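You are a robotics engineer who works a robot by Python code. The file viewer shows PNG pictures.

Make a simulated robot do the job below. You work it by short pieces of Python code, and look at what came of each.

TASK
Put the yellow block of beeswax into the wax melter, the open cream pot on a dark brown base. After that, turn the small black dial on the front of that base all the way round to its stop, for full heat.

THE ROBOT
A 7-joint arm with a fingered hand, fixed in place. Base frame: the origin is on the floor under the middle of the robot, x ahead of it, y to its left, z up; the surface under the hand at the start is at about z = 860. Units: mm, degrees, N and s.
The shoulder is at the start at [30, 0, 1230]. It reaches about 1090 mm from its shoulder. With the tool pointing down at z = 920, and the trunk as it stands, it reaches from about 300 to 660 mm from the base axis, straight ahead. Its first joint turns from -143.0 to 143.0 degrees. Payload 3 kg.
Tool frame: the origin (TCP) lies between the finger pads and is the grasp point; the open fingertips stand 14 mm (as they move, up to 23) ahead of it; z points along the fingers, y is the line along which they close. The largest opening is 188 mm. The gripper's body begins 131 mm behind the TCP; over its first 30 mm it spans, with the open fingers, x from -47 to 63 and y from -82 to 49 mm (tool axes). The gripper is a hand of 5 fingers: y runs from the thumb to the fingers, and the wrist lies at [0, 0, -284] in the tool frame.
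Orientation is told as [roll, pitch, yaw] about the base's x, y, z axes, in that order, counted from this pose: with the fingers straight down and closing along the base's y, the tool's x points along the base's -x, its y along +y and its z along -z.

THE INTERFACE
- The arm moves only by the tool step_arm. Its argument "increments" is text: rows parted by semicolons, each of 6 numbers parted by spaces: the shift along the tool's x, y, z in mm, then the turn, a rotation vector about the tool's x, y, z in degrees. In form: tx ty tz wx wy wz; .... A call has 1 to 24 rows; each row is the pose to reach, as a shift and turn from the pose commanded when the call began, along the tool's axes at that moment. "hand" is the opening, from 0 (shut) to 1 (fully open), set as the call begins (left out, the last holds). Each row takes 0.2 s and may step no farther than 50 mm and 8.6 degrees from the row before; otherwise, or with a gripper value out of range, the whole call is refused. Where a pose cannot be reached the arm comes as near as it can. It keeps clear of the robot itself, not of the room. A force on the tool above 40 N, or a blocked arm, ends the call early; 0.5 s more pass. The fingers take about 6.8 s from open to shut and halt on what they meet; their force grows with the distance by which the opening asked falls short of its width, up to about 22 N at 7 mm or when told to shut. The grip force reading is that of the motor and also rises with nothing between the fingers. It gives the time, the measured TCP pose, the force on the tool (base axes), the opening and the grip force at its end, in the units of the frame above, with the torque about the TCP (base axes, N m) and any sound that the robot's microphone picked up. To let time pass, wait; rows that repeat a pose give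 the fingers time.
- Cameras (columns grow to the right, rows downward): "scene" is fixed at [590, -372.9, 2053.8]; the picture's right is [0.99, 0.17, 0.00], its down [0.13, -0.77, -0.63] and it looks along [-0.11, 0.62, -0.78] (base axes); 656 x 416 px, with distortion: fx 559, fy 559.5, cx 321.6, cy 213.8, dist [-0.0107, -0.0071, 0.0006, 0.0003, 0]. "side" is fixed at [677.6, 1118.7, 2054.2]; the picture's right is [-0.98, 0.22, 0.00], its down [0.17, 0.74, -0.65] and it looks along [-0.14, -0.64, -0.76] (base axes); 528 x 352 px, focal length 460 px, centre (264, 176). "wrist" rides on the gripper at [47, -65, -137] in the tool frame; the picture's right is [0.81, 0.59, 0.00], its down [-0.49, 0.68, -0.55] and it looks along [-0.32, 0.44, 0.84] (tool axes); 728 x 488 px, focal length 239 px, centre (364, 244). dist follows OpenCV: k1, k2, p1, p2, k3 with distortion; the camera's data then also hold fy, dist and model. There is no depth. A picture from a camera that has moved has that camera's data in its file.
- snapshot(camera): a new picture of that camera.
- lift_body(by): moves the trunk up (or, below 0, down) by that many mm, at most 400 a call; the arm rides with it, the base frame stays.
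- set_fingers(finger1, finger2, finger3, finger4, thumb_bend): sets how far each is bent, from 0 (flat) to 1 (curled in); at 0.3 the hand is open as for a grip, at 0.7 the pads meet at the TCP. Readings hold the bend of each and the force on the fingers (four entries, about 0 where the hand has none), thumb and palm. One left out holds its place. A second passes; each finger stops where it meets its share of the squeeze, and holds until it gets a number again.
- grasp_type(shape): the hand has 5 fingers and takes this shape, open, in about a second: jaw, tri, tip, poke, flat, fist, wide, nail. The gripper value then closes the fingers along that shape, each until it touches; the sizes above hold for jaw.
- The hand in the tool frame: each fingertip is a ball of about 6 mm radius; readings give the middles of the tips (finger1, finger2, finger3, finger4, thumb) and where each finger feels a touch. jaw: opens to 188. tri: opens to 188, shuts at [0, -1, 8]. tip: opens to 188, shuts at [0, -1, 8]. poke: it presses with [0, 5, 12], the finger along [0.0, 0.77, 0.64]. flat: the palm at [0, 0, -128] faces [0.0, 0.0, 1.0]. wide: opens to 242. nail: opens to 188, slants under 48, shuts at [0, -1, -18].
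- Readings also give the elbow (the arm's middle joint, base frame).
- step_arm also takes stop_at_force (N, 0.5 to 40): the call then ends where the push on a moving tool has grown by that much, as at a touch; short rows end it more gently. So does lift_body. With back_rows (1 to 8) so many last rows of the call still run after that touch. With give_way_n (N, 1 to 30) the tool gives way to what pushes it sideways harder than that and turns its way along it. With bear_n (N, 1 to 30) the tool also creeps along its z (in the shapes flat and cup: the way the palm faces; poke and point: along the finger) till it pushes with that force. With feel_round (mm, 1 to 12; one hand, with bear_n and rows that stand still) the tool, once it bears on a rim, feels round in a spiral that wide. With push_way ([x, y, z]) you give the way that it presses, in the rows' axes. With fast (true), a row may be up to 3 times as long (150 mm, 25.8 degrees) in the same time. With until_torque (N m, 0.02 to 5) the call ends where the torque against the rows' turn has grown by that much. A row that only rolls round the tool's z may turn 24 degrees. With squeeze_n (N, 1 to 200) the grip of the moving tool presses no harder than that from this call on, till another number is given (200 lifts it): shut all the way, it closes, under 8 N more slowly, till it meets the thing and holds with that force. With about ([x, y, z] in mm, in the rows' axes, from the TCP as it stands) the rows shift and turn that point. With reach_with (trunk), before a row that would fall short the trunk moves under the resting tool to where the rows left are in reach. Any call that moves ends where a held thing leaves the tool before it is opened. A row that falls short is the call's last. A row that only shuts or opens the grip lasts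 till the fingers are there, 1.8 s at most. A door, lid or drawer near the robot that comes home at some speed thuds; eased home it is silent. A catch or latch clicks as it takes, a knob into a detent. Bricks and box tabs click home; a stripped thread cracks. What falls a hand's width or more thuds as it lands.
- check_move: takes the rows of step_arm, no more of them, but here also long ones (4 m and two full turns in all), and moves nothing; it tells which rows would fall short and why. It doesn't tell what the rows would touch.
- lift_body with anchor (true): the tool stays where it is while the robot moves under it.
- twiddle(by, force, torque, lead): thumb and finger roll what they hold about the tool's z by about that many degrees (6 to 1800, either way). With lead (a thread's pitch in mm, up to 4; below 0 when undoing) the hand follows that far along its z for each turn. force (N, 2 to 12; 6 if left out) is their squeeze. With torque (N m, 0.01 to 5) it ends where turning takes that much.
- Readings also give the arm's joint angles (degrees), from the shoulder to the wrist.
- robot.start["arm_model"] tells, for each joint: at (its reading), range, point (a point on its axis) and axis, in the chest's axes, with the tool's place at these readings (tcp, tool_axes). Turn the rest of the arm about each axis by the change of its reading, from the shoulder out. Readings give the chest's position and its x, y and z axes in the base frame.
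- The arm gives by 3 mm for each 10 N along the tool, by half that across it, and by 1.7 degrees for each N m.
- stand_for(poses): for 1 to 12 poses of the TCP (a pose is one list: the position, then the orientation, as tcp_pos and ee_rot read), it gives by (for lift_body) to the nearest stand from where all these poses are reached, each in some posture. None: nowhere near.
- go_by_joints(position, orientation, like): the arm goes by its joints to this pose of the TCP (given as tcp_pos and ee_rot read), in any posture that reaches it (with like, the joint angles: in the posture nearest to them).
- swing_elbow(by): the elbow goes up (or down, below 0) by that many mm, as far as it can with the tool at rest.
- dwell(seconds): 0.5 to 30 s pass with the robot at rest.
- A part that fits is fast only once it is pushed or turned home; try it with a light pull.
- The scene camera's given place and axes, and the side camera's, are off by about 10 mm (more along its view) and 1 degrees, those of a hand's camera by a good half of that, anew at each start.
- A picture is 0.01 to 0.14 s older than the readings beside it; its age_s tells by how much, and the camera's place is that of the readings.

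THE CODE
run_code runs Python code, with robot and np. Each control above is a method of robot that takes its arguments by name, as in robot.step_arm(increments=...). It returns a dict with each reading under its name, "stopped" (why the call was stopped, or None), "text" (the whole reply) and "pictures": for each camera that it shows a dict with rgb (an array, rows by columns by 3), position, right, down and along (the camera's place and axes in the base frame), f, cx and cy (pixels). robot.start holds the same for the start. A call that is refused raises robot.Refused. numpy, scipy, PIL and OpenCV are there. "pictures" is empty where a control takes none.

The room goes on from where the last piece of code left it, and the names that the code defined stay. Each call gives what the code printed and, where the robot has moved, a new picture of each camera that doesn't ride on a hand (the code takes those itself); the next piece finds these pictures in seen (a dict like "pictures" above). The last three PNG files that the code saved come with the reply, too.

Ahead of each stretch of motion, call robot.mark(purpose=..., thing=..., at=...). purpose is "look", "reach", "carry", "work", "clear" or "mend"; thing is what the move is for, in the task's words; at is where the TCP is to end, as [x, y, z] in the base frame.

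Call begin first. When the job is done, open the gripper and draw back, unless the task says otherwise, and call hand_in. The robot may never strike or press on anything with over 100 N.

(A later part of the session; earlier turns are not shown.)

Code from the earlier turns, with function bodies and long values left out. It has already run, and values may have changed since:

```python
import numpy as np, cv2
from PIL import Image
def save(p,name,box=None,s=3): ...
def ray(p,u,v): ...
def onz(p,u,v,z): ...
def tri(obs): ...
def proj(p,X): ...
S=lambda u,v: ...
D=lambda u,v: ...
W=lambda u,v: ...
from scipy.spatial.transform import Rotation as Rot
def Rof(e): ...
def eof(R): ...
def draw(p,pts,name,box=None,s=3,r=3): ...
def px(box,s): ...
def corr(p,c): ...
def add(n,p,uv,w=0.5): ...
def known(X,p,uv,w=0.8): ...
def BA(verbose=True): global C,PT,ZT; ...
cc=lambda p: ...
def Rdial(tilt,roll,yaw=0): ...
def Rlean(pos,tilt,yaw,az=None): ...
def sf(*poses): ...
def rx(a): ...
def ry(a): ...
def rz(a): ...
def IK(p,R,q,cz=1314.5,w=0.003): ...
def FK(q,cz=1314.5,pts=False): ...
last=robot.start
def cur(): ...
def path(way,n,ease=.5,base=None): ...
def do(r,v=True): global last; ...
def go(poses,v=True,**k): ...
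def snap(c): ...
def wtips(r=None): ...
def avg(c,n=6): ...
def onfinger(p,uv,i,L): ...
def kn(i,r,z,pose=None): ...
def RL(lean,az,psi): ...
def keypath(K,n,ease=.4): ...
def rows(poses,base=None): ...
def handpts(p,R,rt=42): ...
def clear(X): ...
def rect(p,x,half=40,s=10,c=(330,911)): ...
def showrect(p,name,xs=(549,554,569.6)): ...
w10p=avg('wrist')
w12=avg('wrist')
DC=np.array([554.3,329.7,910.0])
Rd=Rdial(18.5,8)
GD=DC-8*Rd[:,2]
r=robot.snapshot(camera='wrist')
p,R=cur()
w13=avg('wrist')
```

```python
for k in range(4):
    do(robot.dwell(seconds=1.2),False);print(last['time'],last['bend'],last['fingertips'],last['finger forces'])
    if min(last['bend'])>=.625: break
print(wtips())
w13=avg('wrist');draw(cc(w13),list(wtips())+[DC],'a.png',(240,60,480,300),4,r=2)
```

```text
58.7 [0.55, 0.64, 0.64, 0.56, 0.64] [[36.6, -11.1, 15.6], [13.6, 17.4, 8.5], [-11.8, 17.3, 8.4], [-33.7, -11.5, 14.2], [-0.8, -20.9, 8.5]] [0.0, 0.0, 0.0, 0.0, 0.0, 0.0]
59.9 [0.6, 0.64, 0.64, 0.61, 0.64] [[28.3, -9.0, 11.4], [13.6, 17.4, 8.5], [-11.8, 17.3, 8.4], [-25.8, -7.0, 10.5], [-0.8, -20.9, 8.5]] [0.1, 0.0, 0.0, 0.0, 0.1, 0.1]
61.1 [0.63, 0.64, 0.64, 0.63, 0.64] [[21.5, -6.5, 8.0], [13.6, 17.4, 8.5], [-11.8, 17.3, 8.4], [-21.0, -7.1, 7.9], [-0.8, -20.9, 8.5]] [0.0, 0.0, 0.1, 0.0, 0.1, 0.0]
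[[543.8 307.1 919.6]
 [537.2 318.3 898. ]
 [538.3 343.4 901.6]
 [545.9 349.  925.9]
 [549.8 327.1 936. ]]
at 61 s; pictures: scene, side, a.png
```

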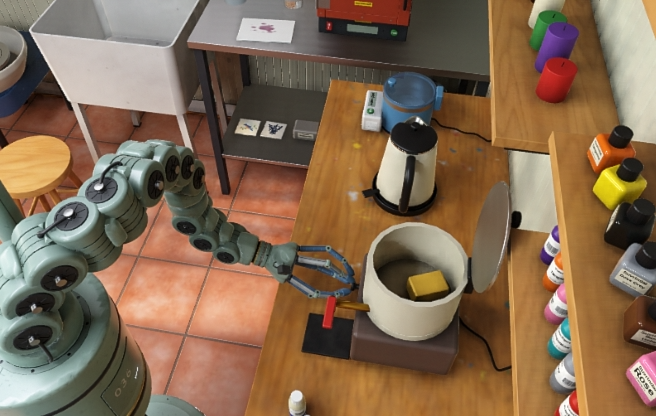

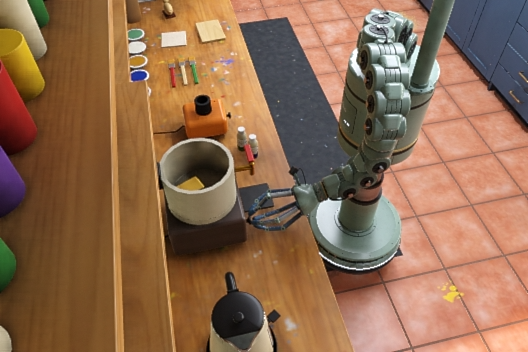

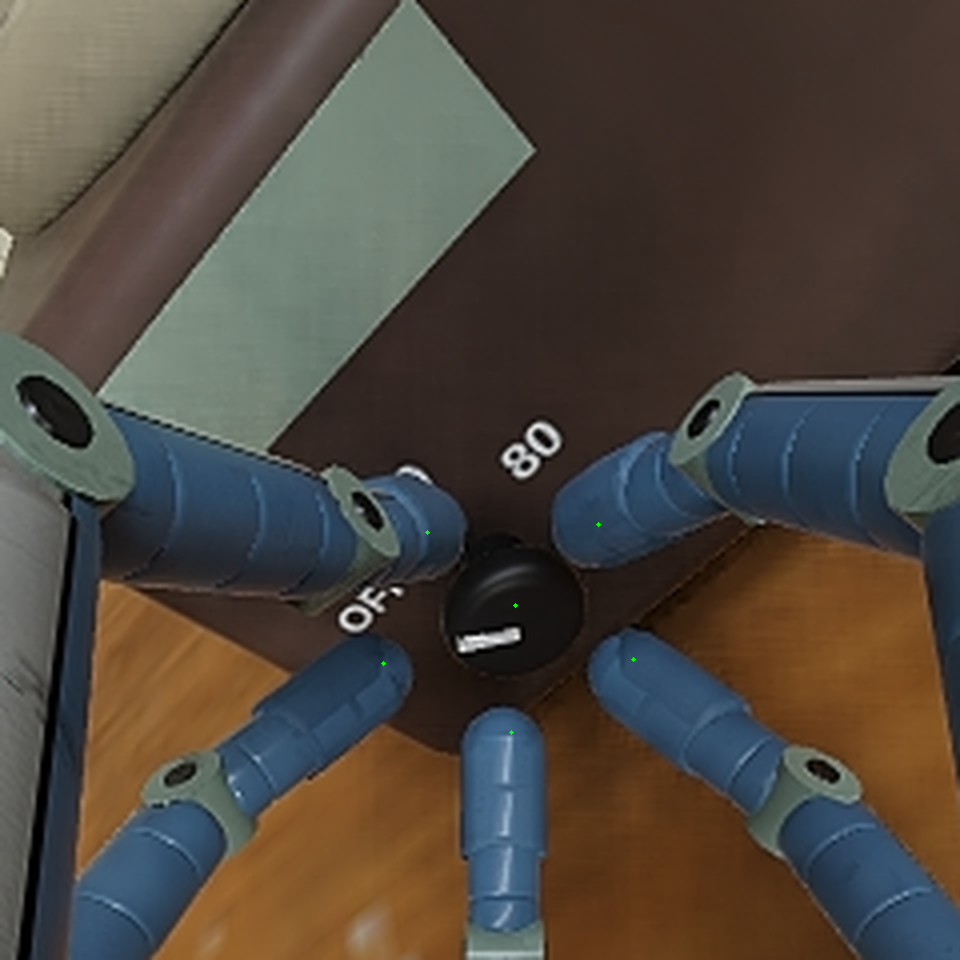

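```python
GD=np.array([546.7,328.9,913.2]);Rd=cur()[1]
robot.mark(purpose='reach',thing='small black dial',at=[float(v) for v in GD])
go(path([(GD,Rd)],4,ease=.4),v=False,stop_at_force=4);print(last['tcp_pos'],last['contact_force'],last['finger forces'],last['stopped'])
if last['stopped'] is None and np.linalg.norm(cur()[0]-GD)<2.5:
    do(robot.set_fingers(finger1=.7,finger2=.7,finger3=.7,finger4=.7,thumb_bend=.7))
print(wtips())
def wtouch():
    p,R=cur();return [None if (t is None or isinstance(t,str)) else (p+R@np.array(t)).round(1) for t in last.get('touch',[])]
print(wtouch())
w14=avg('wrist');draw(cc(w14),[DC],'a.png',(240,60,480,300),4,r=2)
```

```text
[545.3, 330.5, 913.3] [0.4, -0.3, -0.1] [0.0, 0.0, 0.1, 0.1, 0.1, 0.1] None
time: 63.7
tcp_pos: [545.2, 330.4, 913.7]
ee_rot: [-71.2, -7.8, 87.2]
contact_force: [0.0, 0.3, 0.8]
mean force: [-0.47, 0.17, 0.36]
torque: [0.0, 0.02, 0.02]
gripper_width: 2.9
grasp_force: 7.3
shape: fingers
bend: [0.65, 0.65, 0.65, 0.65, 0.69]
finger forces: [2.2, 2.7, 2.8, 1.5, 5.0, 0.1]
fingertips: [[16.3, -6.2, 10.2], [10.1, 14.3, 9.3], [-10.8, 13.6, 10.3], [-16.8, -5.1, 10.3], [0.2, -13.9, 10.5]]
touch: [[12.3, -4.2, 8.9], [8.1, 9.8, 10.7], [-7.7, 10.5, 10.4], [-12.1, -3.3, 7.2], [0.7, -11.3, 6.9]]
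joint angles: [-40.3, 28.3, -21.1, 23.2, -97.2, 22.6, 7.4]
elbow: [198.3, 327.8, 1213.8]
trunk travel left (down, up): [-252.0, 238.0]
chest position: [-0.1, 0.1, 1229.3]
chest axes: [[1.0, 0.0, 0.0001], [0.0, 1.0, 0.0], [-0.0001, 0.0, 1.0]]
[[556.  313.4 914. ]
 [549.  322.4 895.9]
 [551.2 343.  899.1]
 [557.4 346.3 917.5]
 [559.5 328.2 923.4]]
[array([554.4, 317.6, 913.1]), array([551.9, 323.8, 900. ]), array([552.1, 339.5, 901.6]), array([553.7, 341.9, 916.1]), array([555.3, 328.1, 922. ])]
at 64 s; pictures: scene, side, a.png
```

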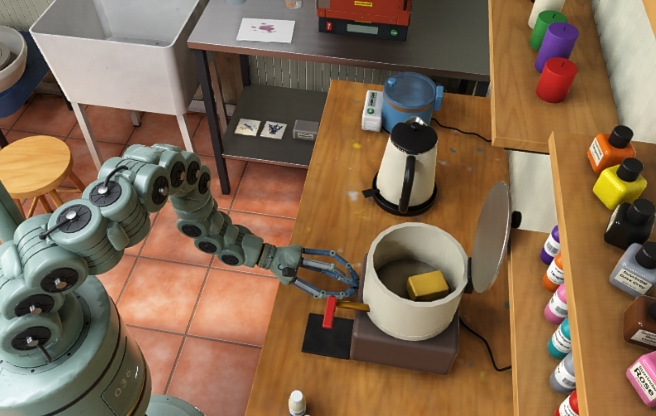

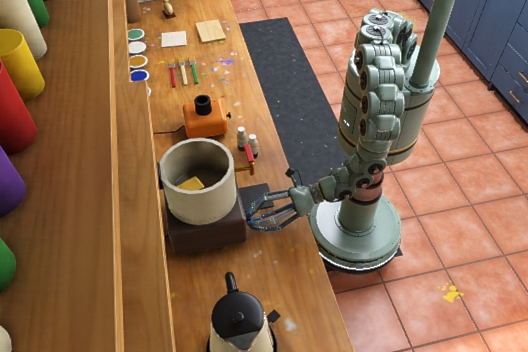

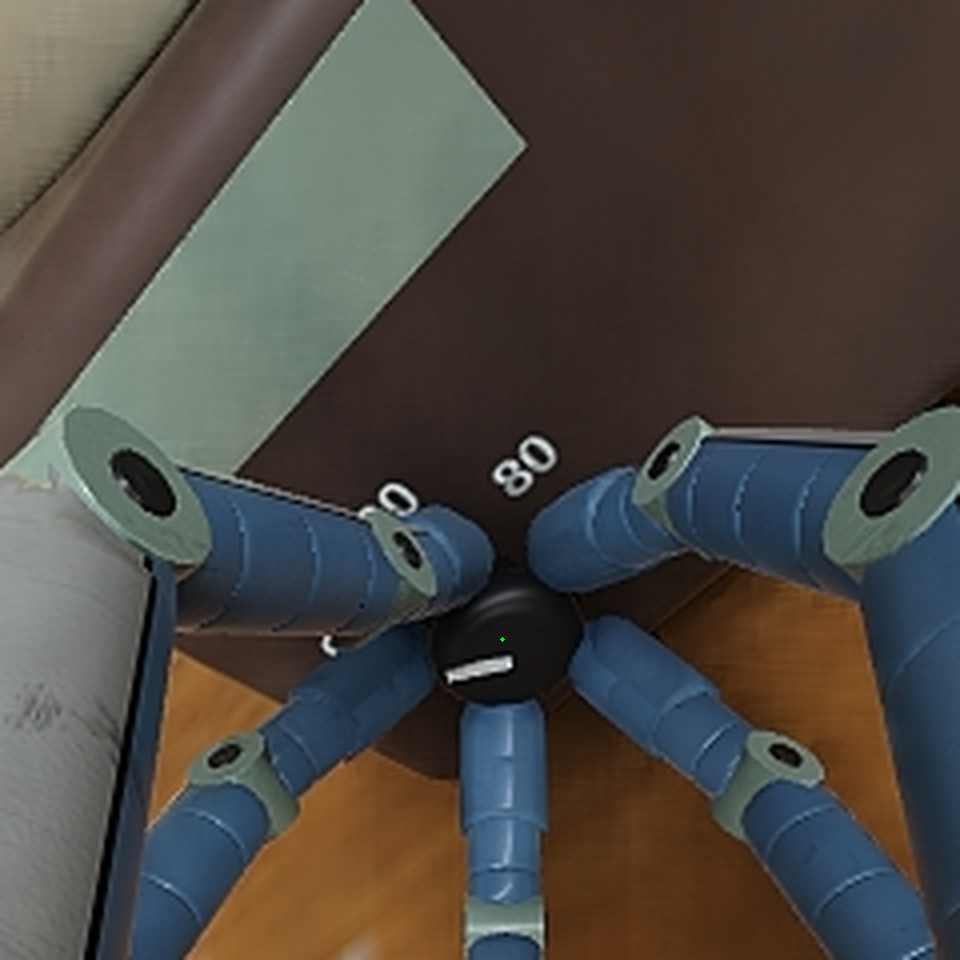

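```python
robot.mark(purpose='work',thing='small black dial',at=[float(v) for v in cur()[0]])
Rs0=cur()[1]
do(robot.step_arm(increments='; '.join('0 0 0 0 0 %.1f'%a for a in np.linspace(6,120,20)),until_torque=.14,stop_at_force=12))
print('rolled',Rot.from_matrix(Rs0.T@cur()[1]).as_rotvec(degrees=True));print(wtips(),wtouch())
w15=avg('wrist');draw(cc(w15),[DC],'a.png',None,2,r=2);showrect(w15,'b.png',(549,569.6))
```

```text
time: 68.3
tcp_pos: [550.3, 328.2, 910.5]
ee_rot: [61.4, -48.5, -67.9]
contact_force: [6.1, -1.5, -0.3]
torque: [-0.01, -0.03, 0.03]
gripper_width: 3.3
grasp_force: 6.6
shape: fingers
bend: [0.65, 0.64, 0.66, 0.67, 0.69]
finger forces: [2.4, 1.5, 1.0, 0.9, 6.6, 0.0]
fingertips: [[17.0, -5.2, 11.4], [10.3, 13.8, 11.5], [-8.3, 12.2, 10.0], [-12.3, -3.7, 9.3], [0.2, -13.9, 10.5]]
touch: [[12.1, -2.3, 9.2], [9.1, 12.4, 6.3], [-6.2, 8.8, 8.1], [-10.1, -3.1, 5.2], [0.7, -9.8, 7.8]]
joint angles: [-26.3, 28.8, -31.0, 21.2, -88.8, 22.8, 120.5]
elbow: [199.8, 306.2, 1211.1]
joints allow a turn about the tool's z of: [50.0, -300.0]
trunk travel left (down, up): [-252.0, 238.0]
chest position: [1.0, -0.5, 1229.6]
chest axes: [[1.0, 0.0, -0.0005], [0.0, 1.0, -0.0001], [0.0005, 0.0001, 1.0]]
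heard: click, click
rolled [  0.   -0.2 119.6]
[[555.9 334.5 891.1]
 [561.3 345.4 907.2]
 [564.2 332.7 920.6]
 [561.5 317.7 914.6]
 [557.5 317.3 898.9]] [array([555.6, 333.8, 897.2]), array([556.4, 343.6, 908.9]), array([561.3, 331.3, 917.7]), array([557.1, 319.5, 914.6]), array([555.6, 320.9, 901.8])]
at 68 s; pictures: scene, side, a.png, b.png
```

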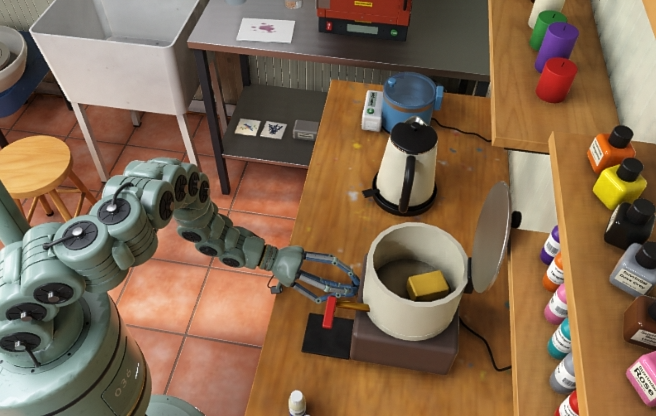

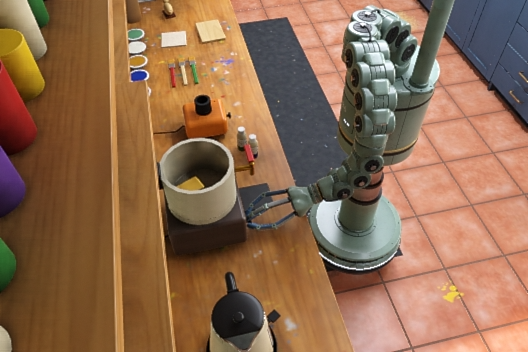

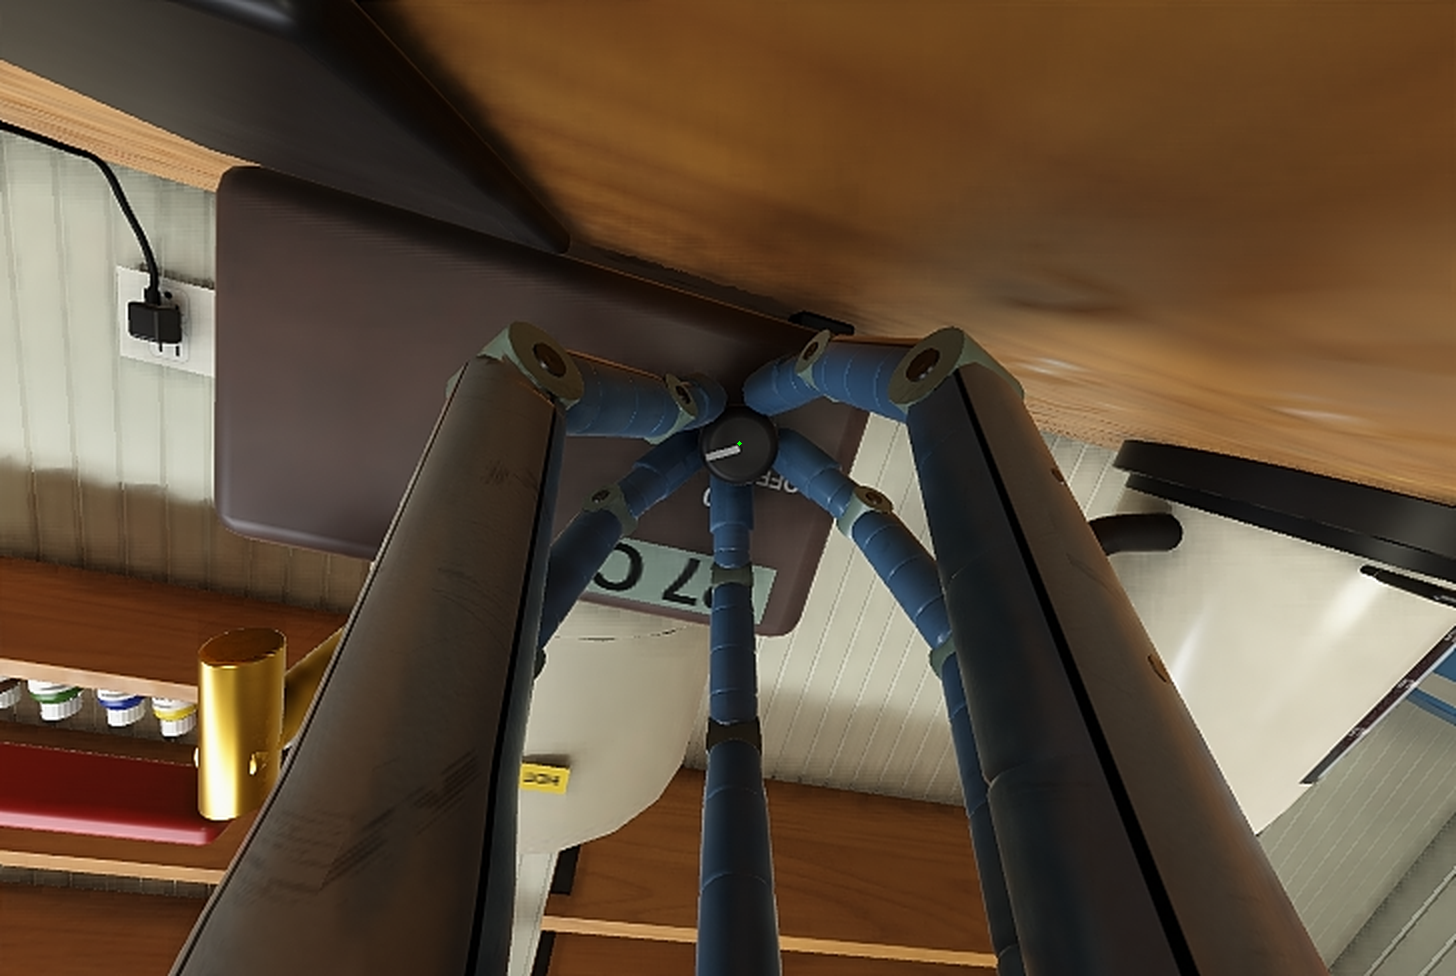

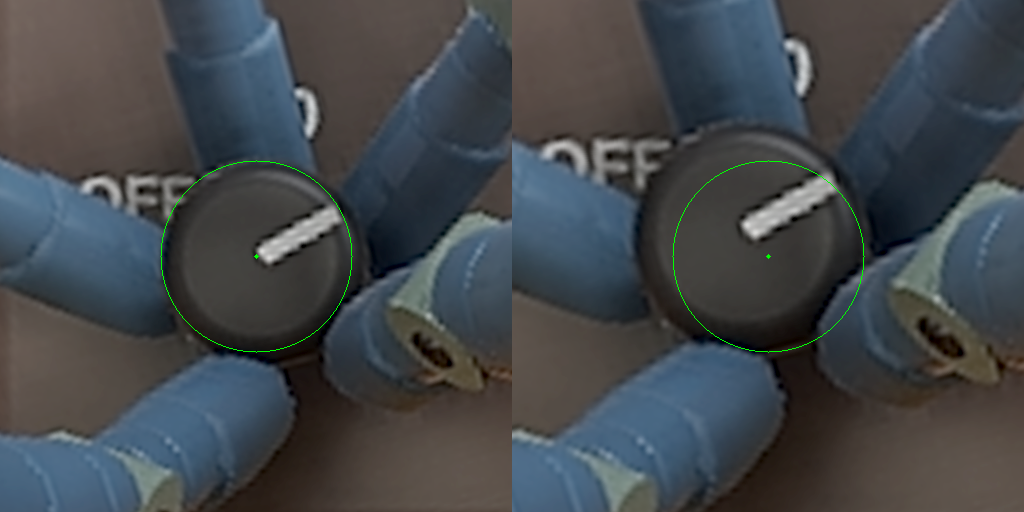

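```python
def pointer(p):
    im=rect(p,548.6,14,10,(329.5,910)).astype(float);g=im.min(2)
    yy,xx=np.mgrid[:280,:280];m=(np.hypot(xx-140,yy-140)<125)
    m&=g>(.5*g[m].max()+.5*np.median(g[m]))
    n,lab,stt,_=cv2.connectedComponentsWithStats(m.astype(np.uint8));m=lab==1+np.argmax(stt[1:,4])
    X=np.c_[xx[m],-yy[m]].astype(float);v=np.linalg.svd(X-X.mean(0),full_matrices=False)[2][0]
    if v@(X.mean(0)-[140,-140])<0:v=-v
    return round(float(np.degrees(np.arctan2(v[0],v[1]))),1)
print('pointer before',[pointer(p) for p in (w10p,w12,w14,w15)])
do(robot.step_arm(increments='; '.join('0 0 0 0 0 %.1f'%a for a in np.linspace(2.5,15,6)),until_torque=.12,stop_at_force=8))
print('rolled',Rot.from_matrix(Rs0.T@cur()[1]).as_rotvec(degrees=True));print(wtips())
w16=avg('wrist');print(pointer(w16));draw(cc(w16),[DC],'a.png',(240,120,480,340),4,r=2);showrect(w16,'b.png',(549,569.6))
```

```text
pointer before [-59.8, -51.0, -53.6, 59.8]
time: 69.9
tcp_pos: [548.4, 326.8, 909.8]
ee_rot: [67.0, -34.7, -76.7]
contact_force: [1.8, -4.4, 0.7]
torque: [-0.06, 0.06, -0.02]
gripper_width: 3.0
grasp_force: 7.0
shape: fingers
bend: [0.65, 0.64, 0.66, 0.66, 0.69]
finger forces: [3.1, 1.7, 0.9, 1.6, 5.5, 0.0]
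fingertips: [[17.0, -5.2, 11.4], [10.2, 14.6, 10.8], [-9.2, 12.9, 9.7], [-13.6, -3.1, 9.9], [0.1, -12.6, 9.3]]
touch: [[12.1, -3.5, 9.9], [10.2, 12.0, 7.3], [-6.1, 10.3, 7.1], [-10.3, -2.5, 5.8], [-1.1, -8.8, 10.2]]
joint angles: [-28.8, 28.6, -29.6, 21.5, -89.4, 22.6, 136.7]
elbow: [197.9, 309.9, 1211.2]
joints allow a turn about the tool's z of: [40.0, -310.0]
trunk travel left (down, up): [-252.0, 238.0]
chest position: [-0.2, 0.9, 1228.3]
chest axes: [[1.0, 0.0, -0.0004], [0.0, 1.0, 0.0002], [0.0004, -0.0002, 1.0]]
rolled [  0.1   0.2 134.9]
[[554.6 337.2 892.5]
 [560.5 343.7 911.6]
 [562.7 327.1 921.7]
 [559.5 314.  912. ]
 [553.9 319.3 897.2]]
59.8
at 70 s; pictures: scene, side, a.png, b.png
```

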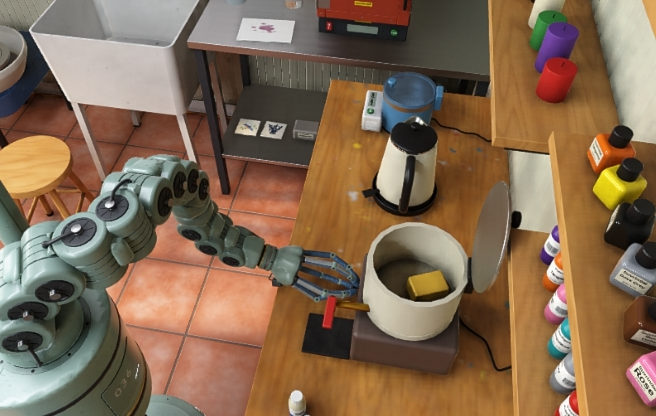

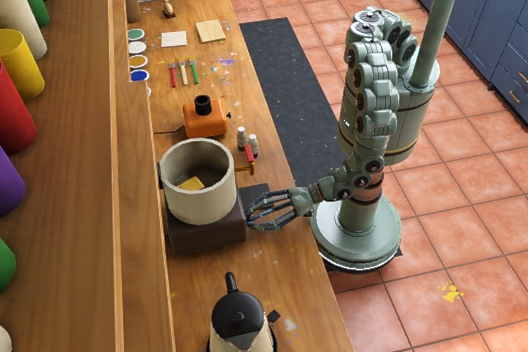

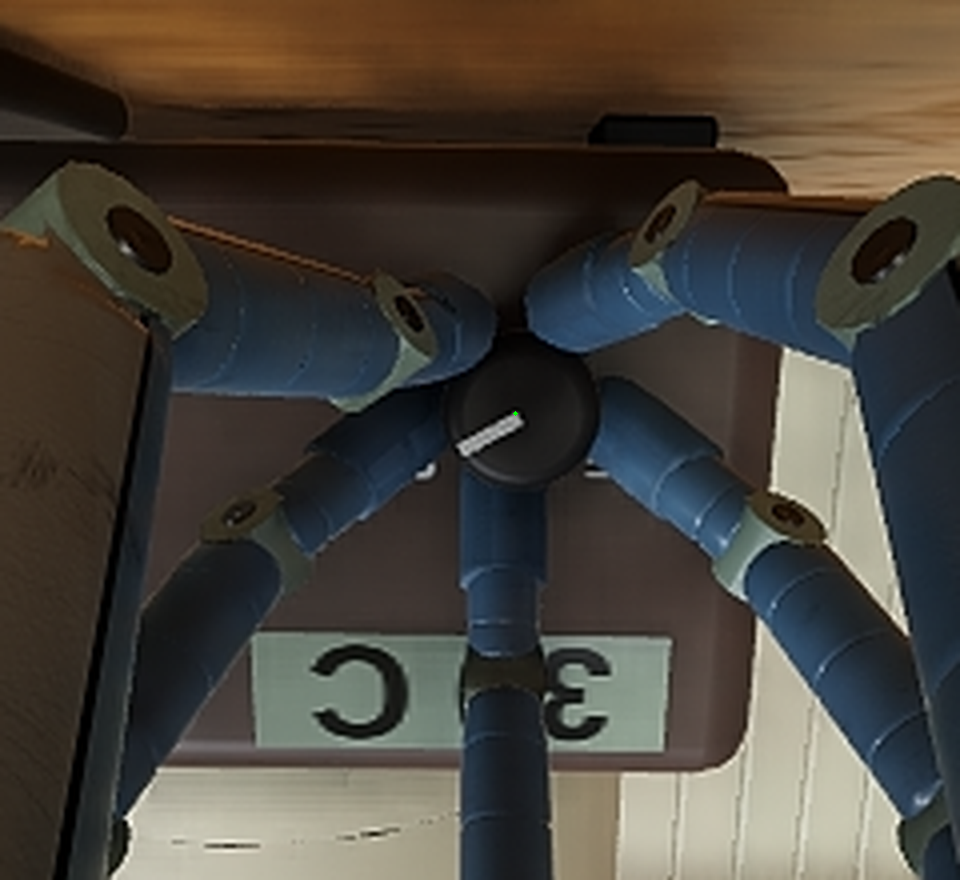

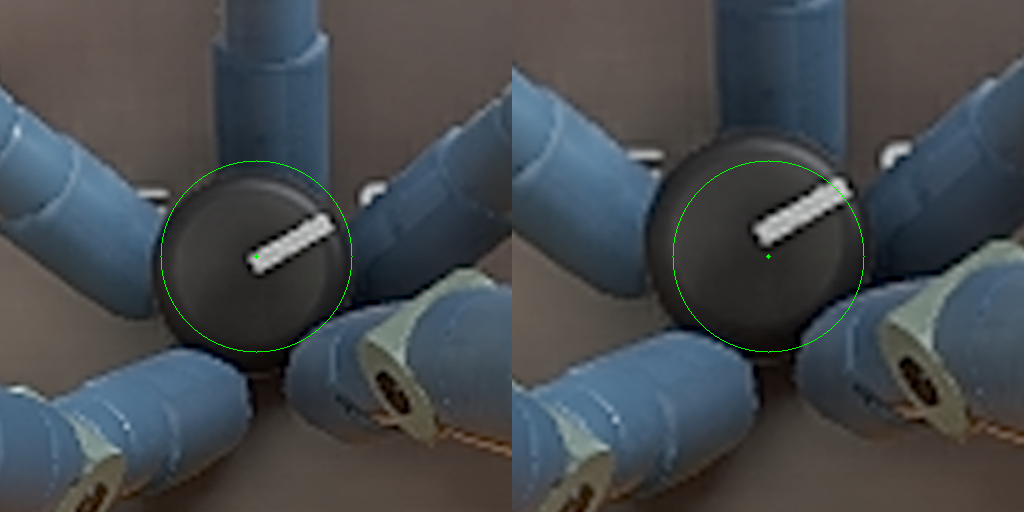

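```python
END=np.array([445,335,1005.])
robot.mark(purpose='clear',thing='small black dial',at=[float(v) for v in END])
do(robot.set_fingers(finger1=.62,finger2=.62,finger3=.63,finger4=.625,thumb_bend=.625))
assert max(last['finger forces'])<2.5
p,R=cur()
pp=path([(p-30*R[:,2],R),(np.array([478,332,950]),R),(END,R)],11,ease=.9)
ck=robot.check_move(increments=rows(pp));print(ck['text'])
assert ck['text'].startswith('every row')
go(pp)
if last['stopped'] is None: do(robot.grasp_type(shape='jaw'))
w17=avg('wrist');print(pointer(w17))
Image.fromarray(w17['rgb'].astype(np.uint8)).rotate(180).resize((1456,976),Image.LANCZOS).save('a.png');showrect(w17,'b.png',(549,569.6))
```

```text
time: 71.1
tcp_pos: [547.3, 330.1, 912.8]
ee_rot: [67.4, -34.7, -76.6]
contact_force: [0.3, -0.4, -0.1]
mean force: [0.25, -1.4, 0.25]
torque: [-0.02, 0.0, 0.03]
gripper_width: 14.4
grasp_force: 0.0
shape: fingers
bend: [0.62, 0.61, 0.63, 0.62, 0.62]
finger forces: [0.0, 0.0, 0.0, 0.0, 0.0, 0.1]
fingertips: [[24.1, -8.1, 8.3], [14.9, 21.2, 9.4], [-12.9, 18.0, 9.0], [-25.1, -7.8, 8.0], [-0.1, -24.4, 7.4]]
joint angles: [-28.9, 28.6, -29.7, 21.6, -89.4, 22.6, 136.8]
elbow: [198.3, 312.2, 1211.4]
trunk travel left (down, up): [-252.0, 238.0]
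chest position: [-0.6, 1.2, 1228.3]
chest axes: [[1.0, 0.0, 0.0], [0.0, 1.0, 0.0], [0.0, 0.0, 1.0]]
every row is in reach
fingertips at the last pose, as now bent (base frame): [[447.0, 349.0, 983.0], [456.0, 359.0, 1010.0], [459.0, 335.0, 1024.0], [455.0, 311.0, 1010.0], [446.0, 320.0, 984.0]]
time: 73.7
tcp_pos: [444.2, 334.5, 1004.8]
ee_rot: [67.2, -34.6, -76.6]
contact_force: [0.1, -0.2, -0.1]
torque: [0.02, 0.0, 0.0]
gripper_width: 14.8
grasp_force: 0.1
shape: fingers
bend: [0.62, 0.62, 0.63, 0.62, 0.62]
finger forces: [0.1, 0.0, 0.0, 0.0, 0.1, 0.1]
fingertips: [[23.4, -7.1, 7.7], [14.1, 20.1, 8.5], [-12.9, 17.9, 8.4], [-25.1, -7.8, 8.0], [-0.1, -24.4, 7.4]]
joint angles: [-59.4, 21.6, -30.6, 28.5, -64.2, 15.7, 143.3]
elbow: [37.0, 333.3, 1282.0]
joints allow a turn about the tool's z of: [30.0, -320.0]
trunk travel left (down, up): [-252.0, 238.0]
chest position: [0.7, 0.4, 1230.2]
chest axes: [[1.0, 0.0, 0.0], [0.0, 1.0, 0.0], [0.0, 0.0, 1.0]]
time: 74.6
tcp_pos: [444.4, 334.6, 1004.9]
ee_rot: [67.4, -34.7, -76.6]
contact_force: [-0.7, -0.1, 0.1]
torque: [-0.01, 0.0, 0.01]
gripper_width: 175.2
grasp_force: 0.0
shape: jaw
bend: [0.3, 0.3, 0.3, 0.3, 0.33]
finger forces: [0.0, 0.0, 0.0, 0.0, 0.1, 0.1]
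fingertips: [[94.3, -31.0, 8.0], [57.4, 80.3, 8.5], [-59.1, 80.8, 8.6], [-94.1, -31.3, 7.8], [-0.7, -98.1, 8.0]]
joint angles: [-59.4, 21.7, -30.5, 28.5, -64.3, 15.8, 143.3]
elbow: [37.2, 335.9, 1284.8]
trunk travel left (down, up): [-252.0, 238.0]
chest position: [0.7, 0.4, 1230.2]
chest axes: [[1.0, 0.0, 0.0], [0.0, 1.0, 0.0], [0.0, 0.0, 1.0]]
59.7
at 75 s; pictures: scene, side, a.png, b.png
```

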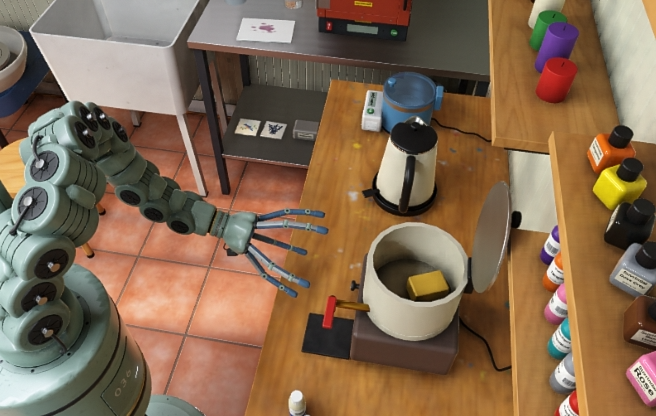

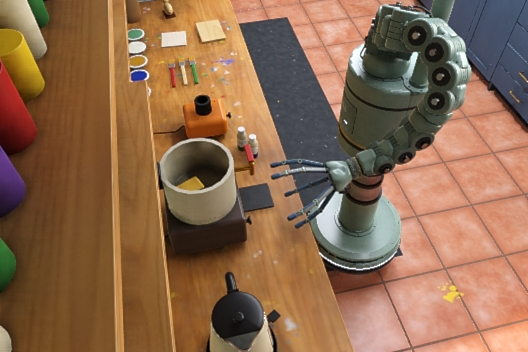

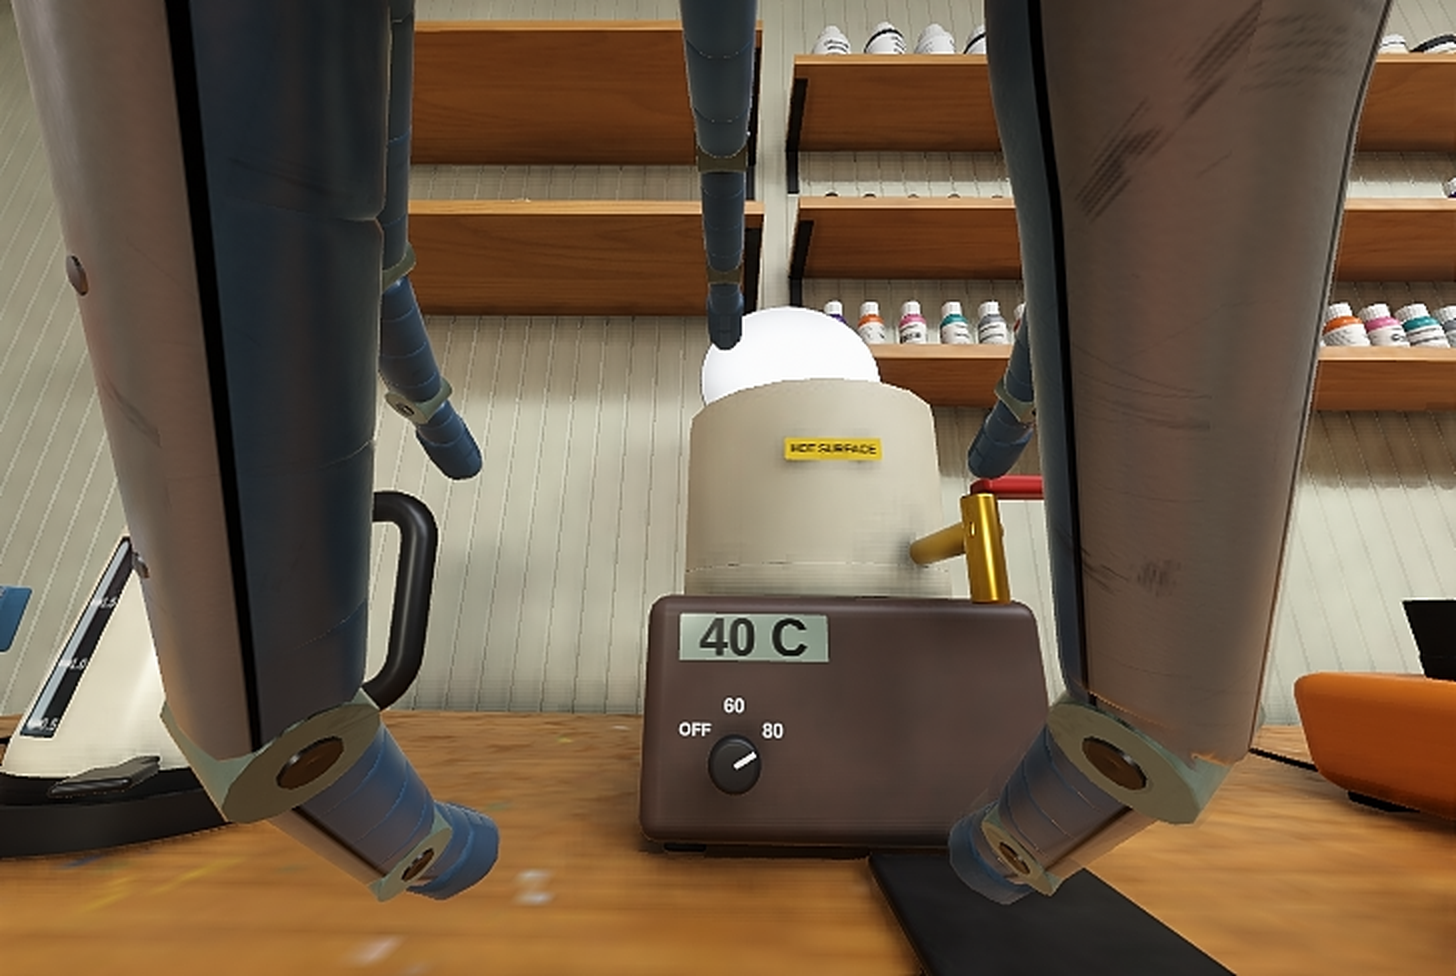

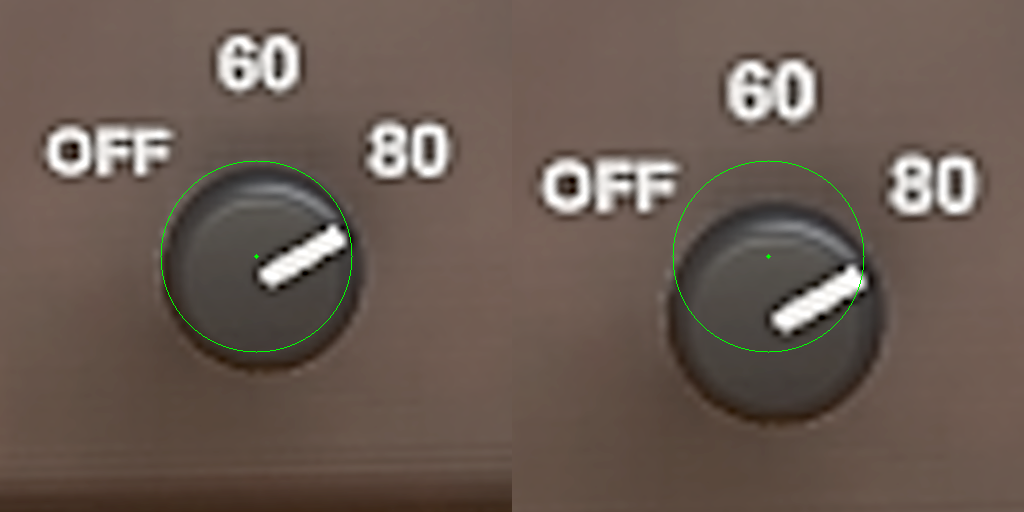

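Request:
hand_in()

```text
Handed in.
```

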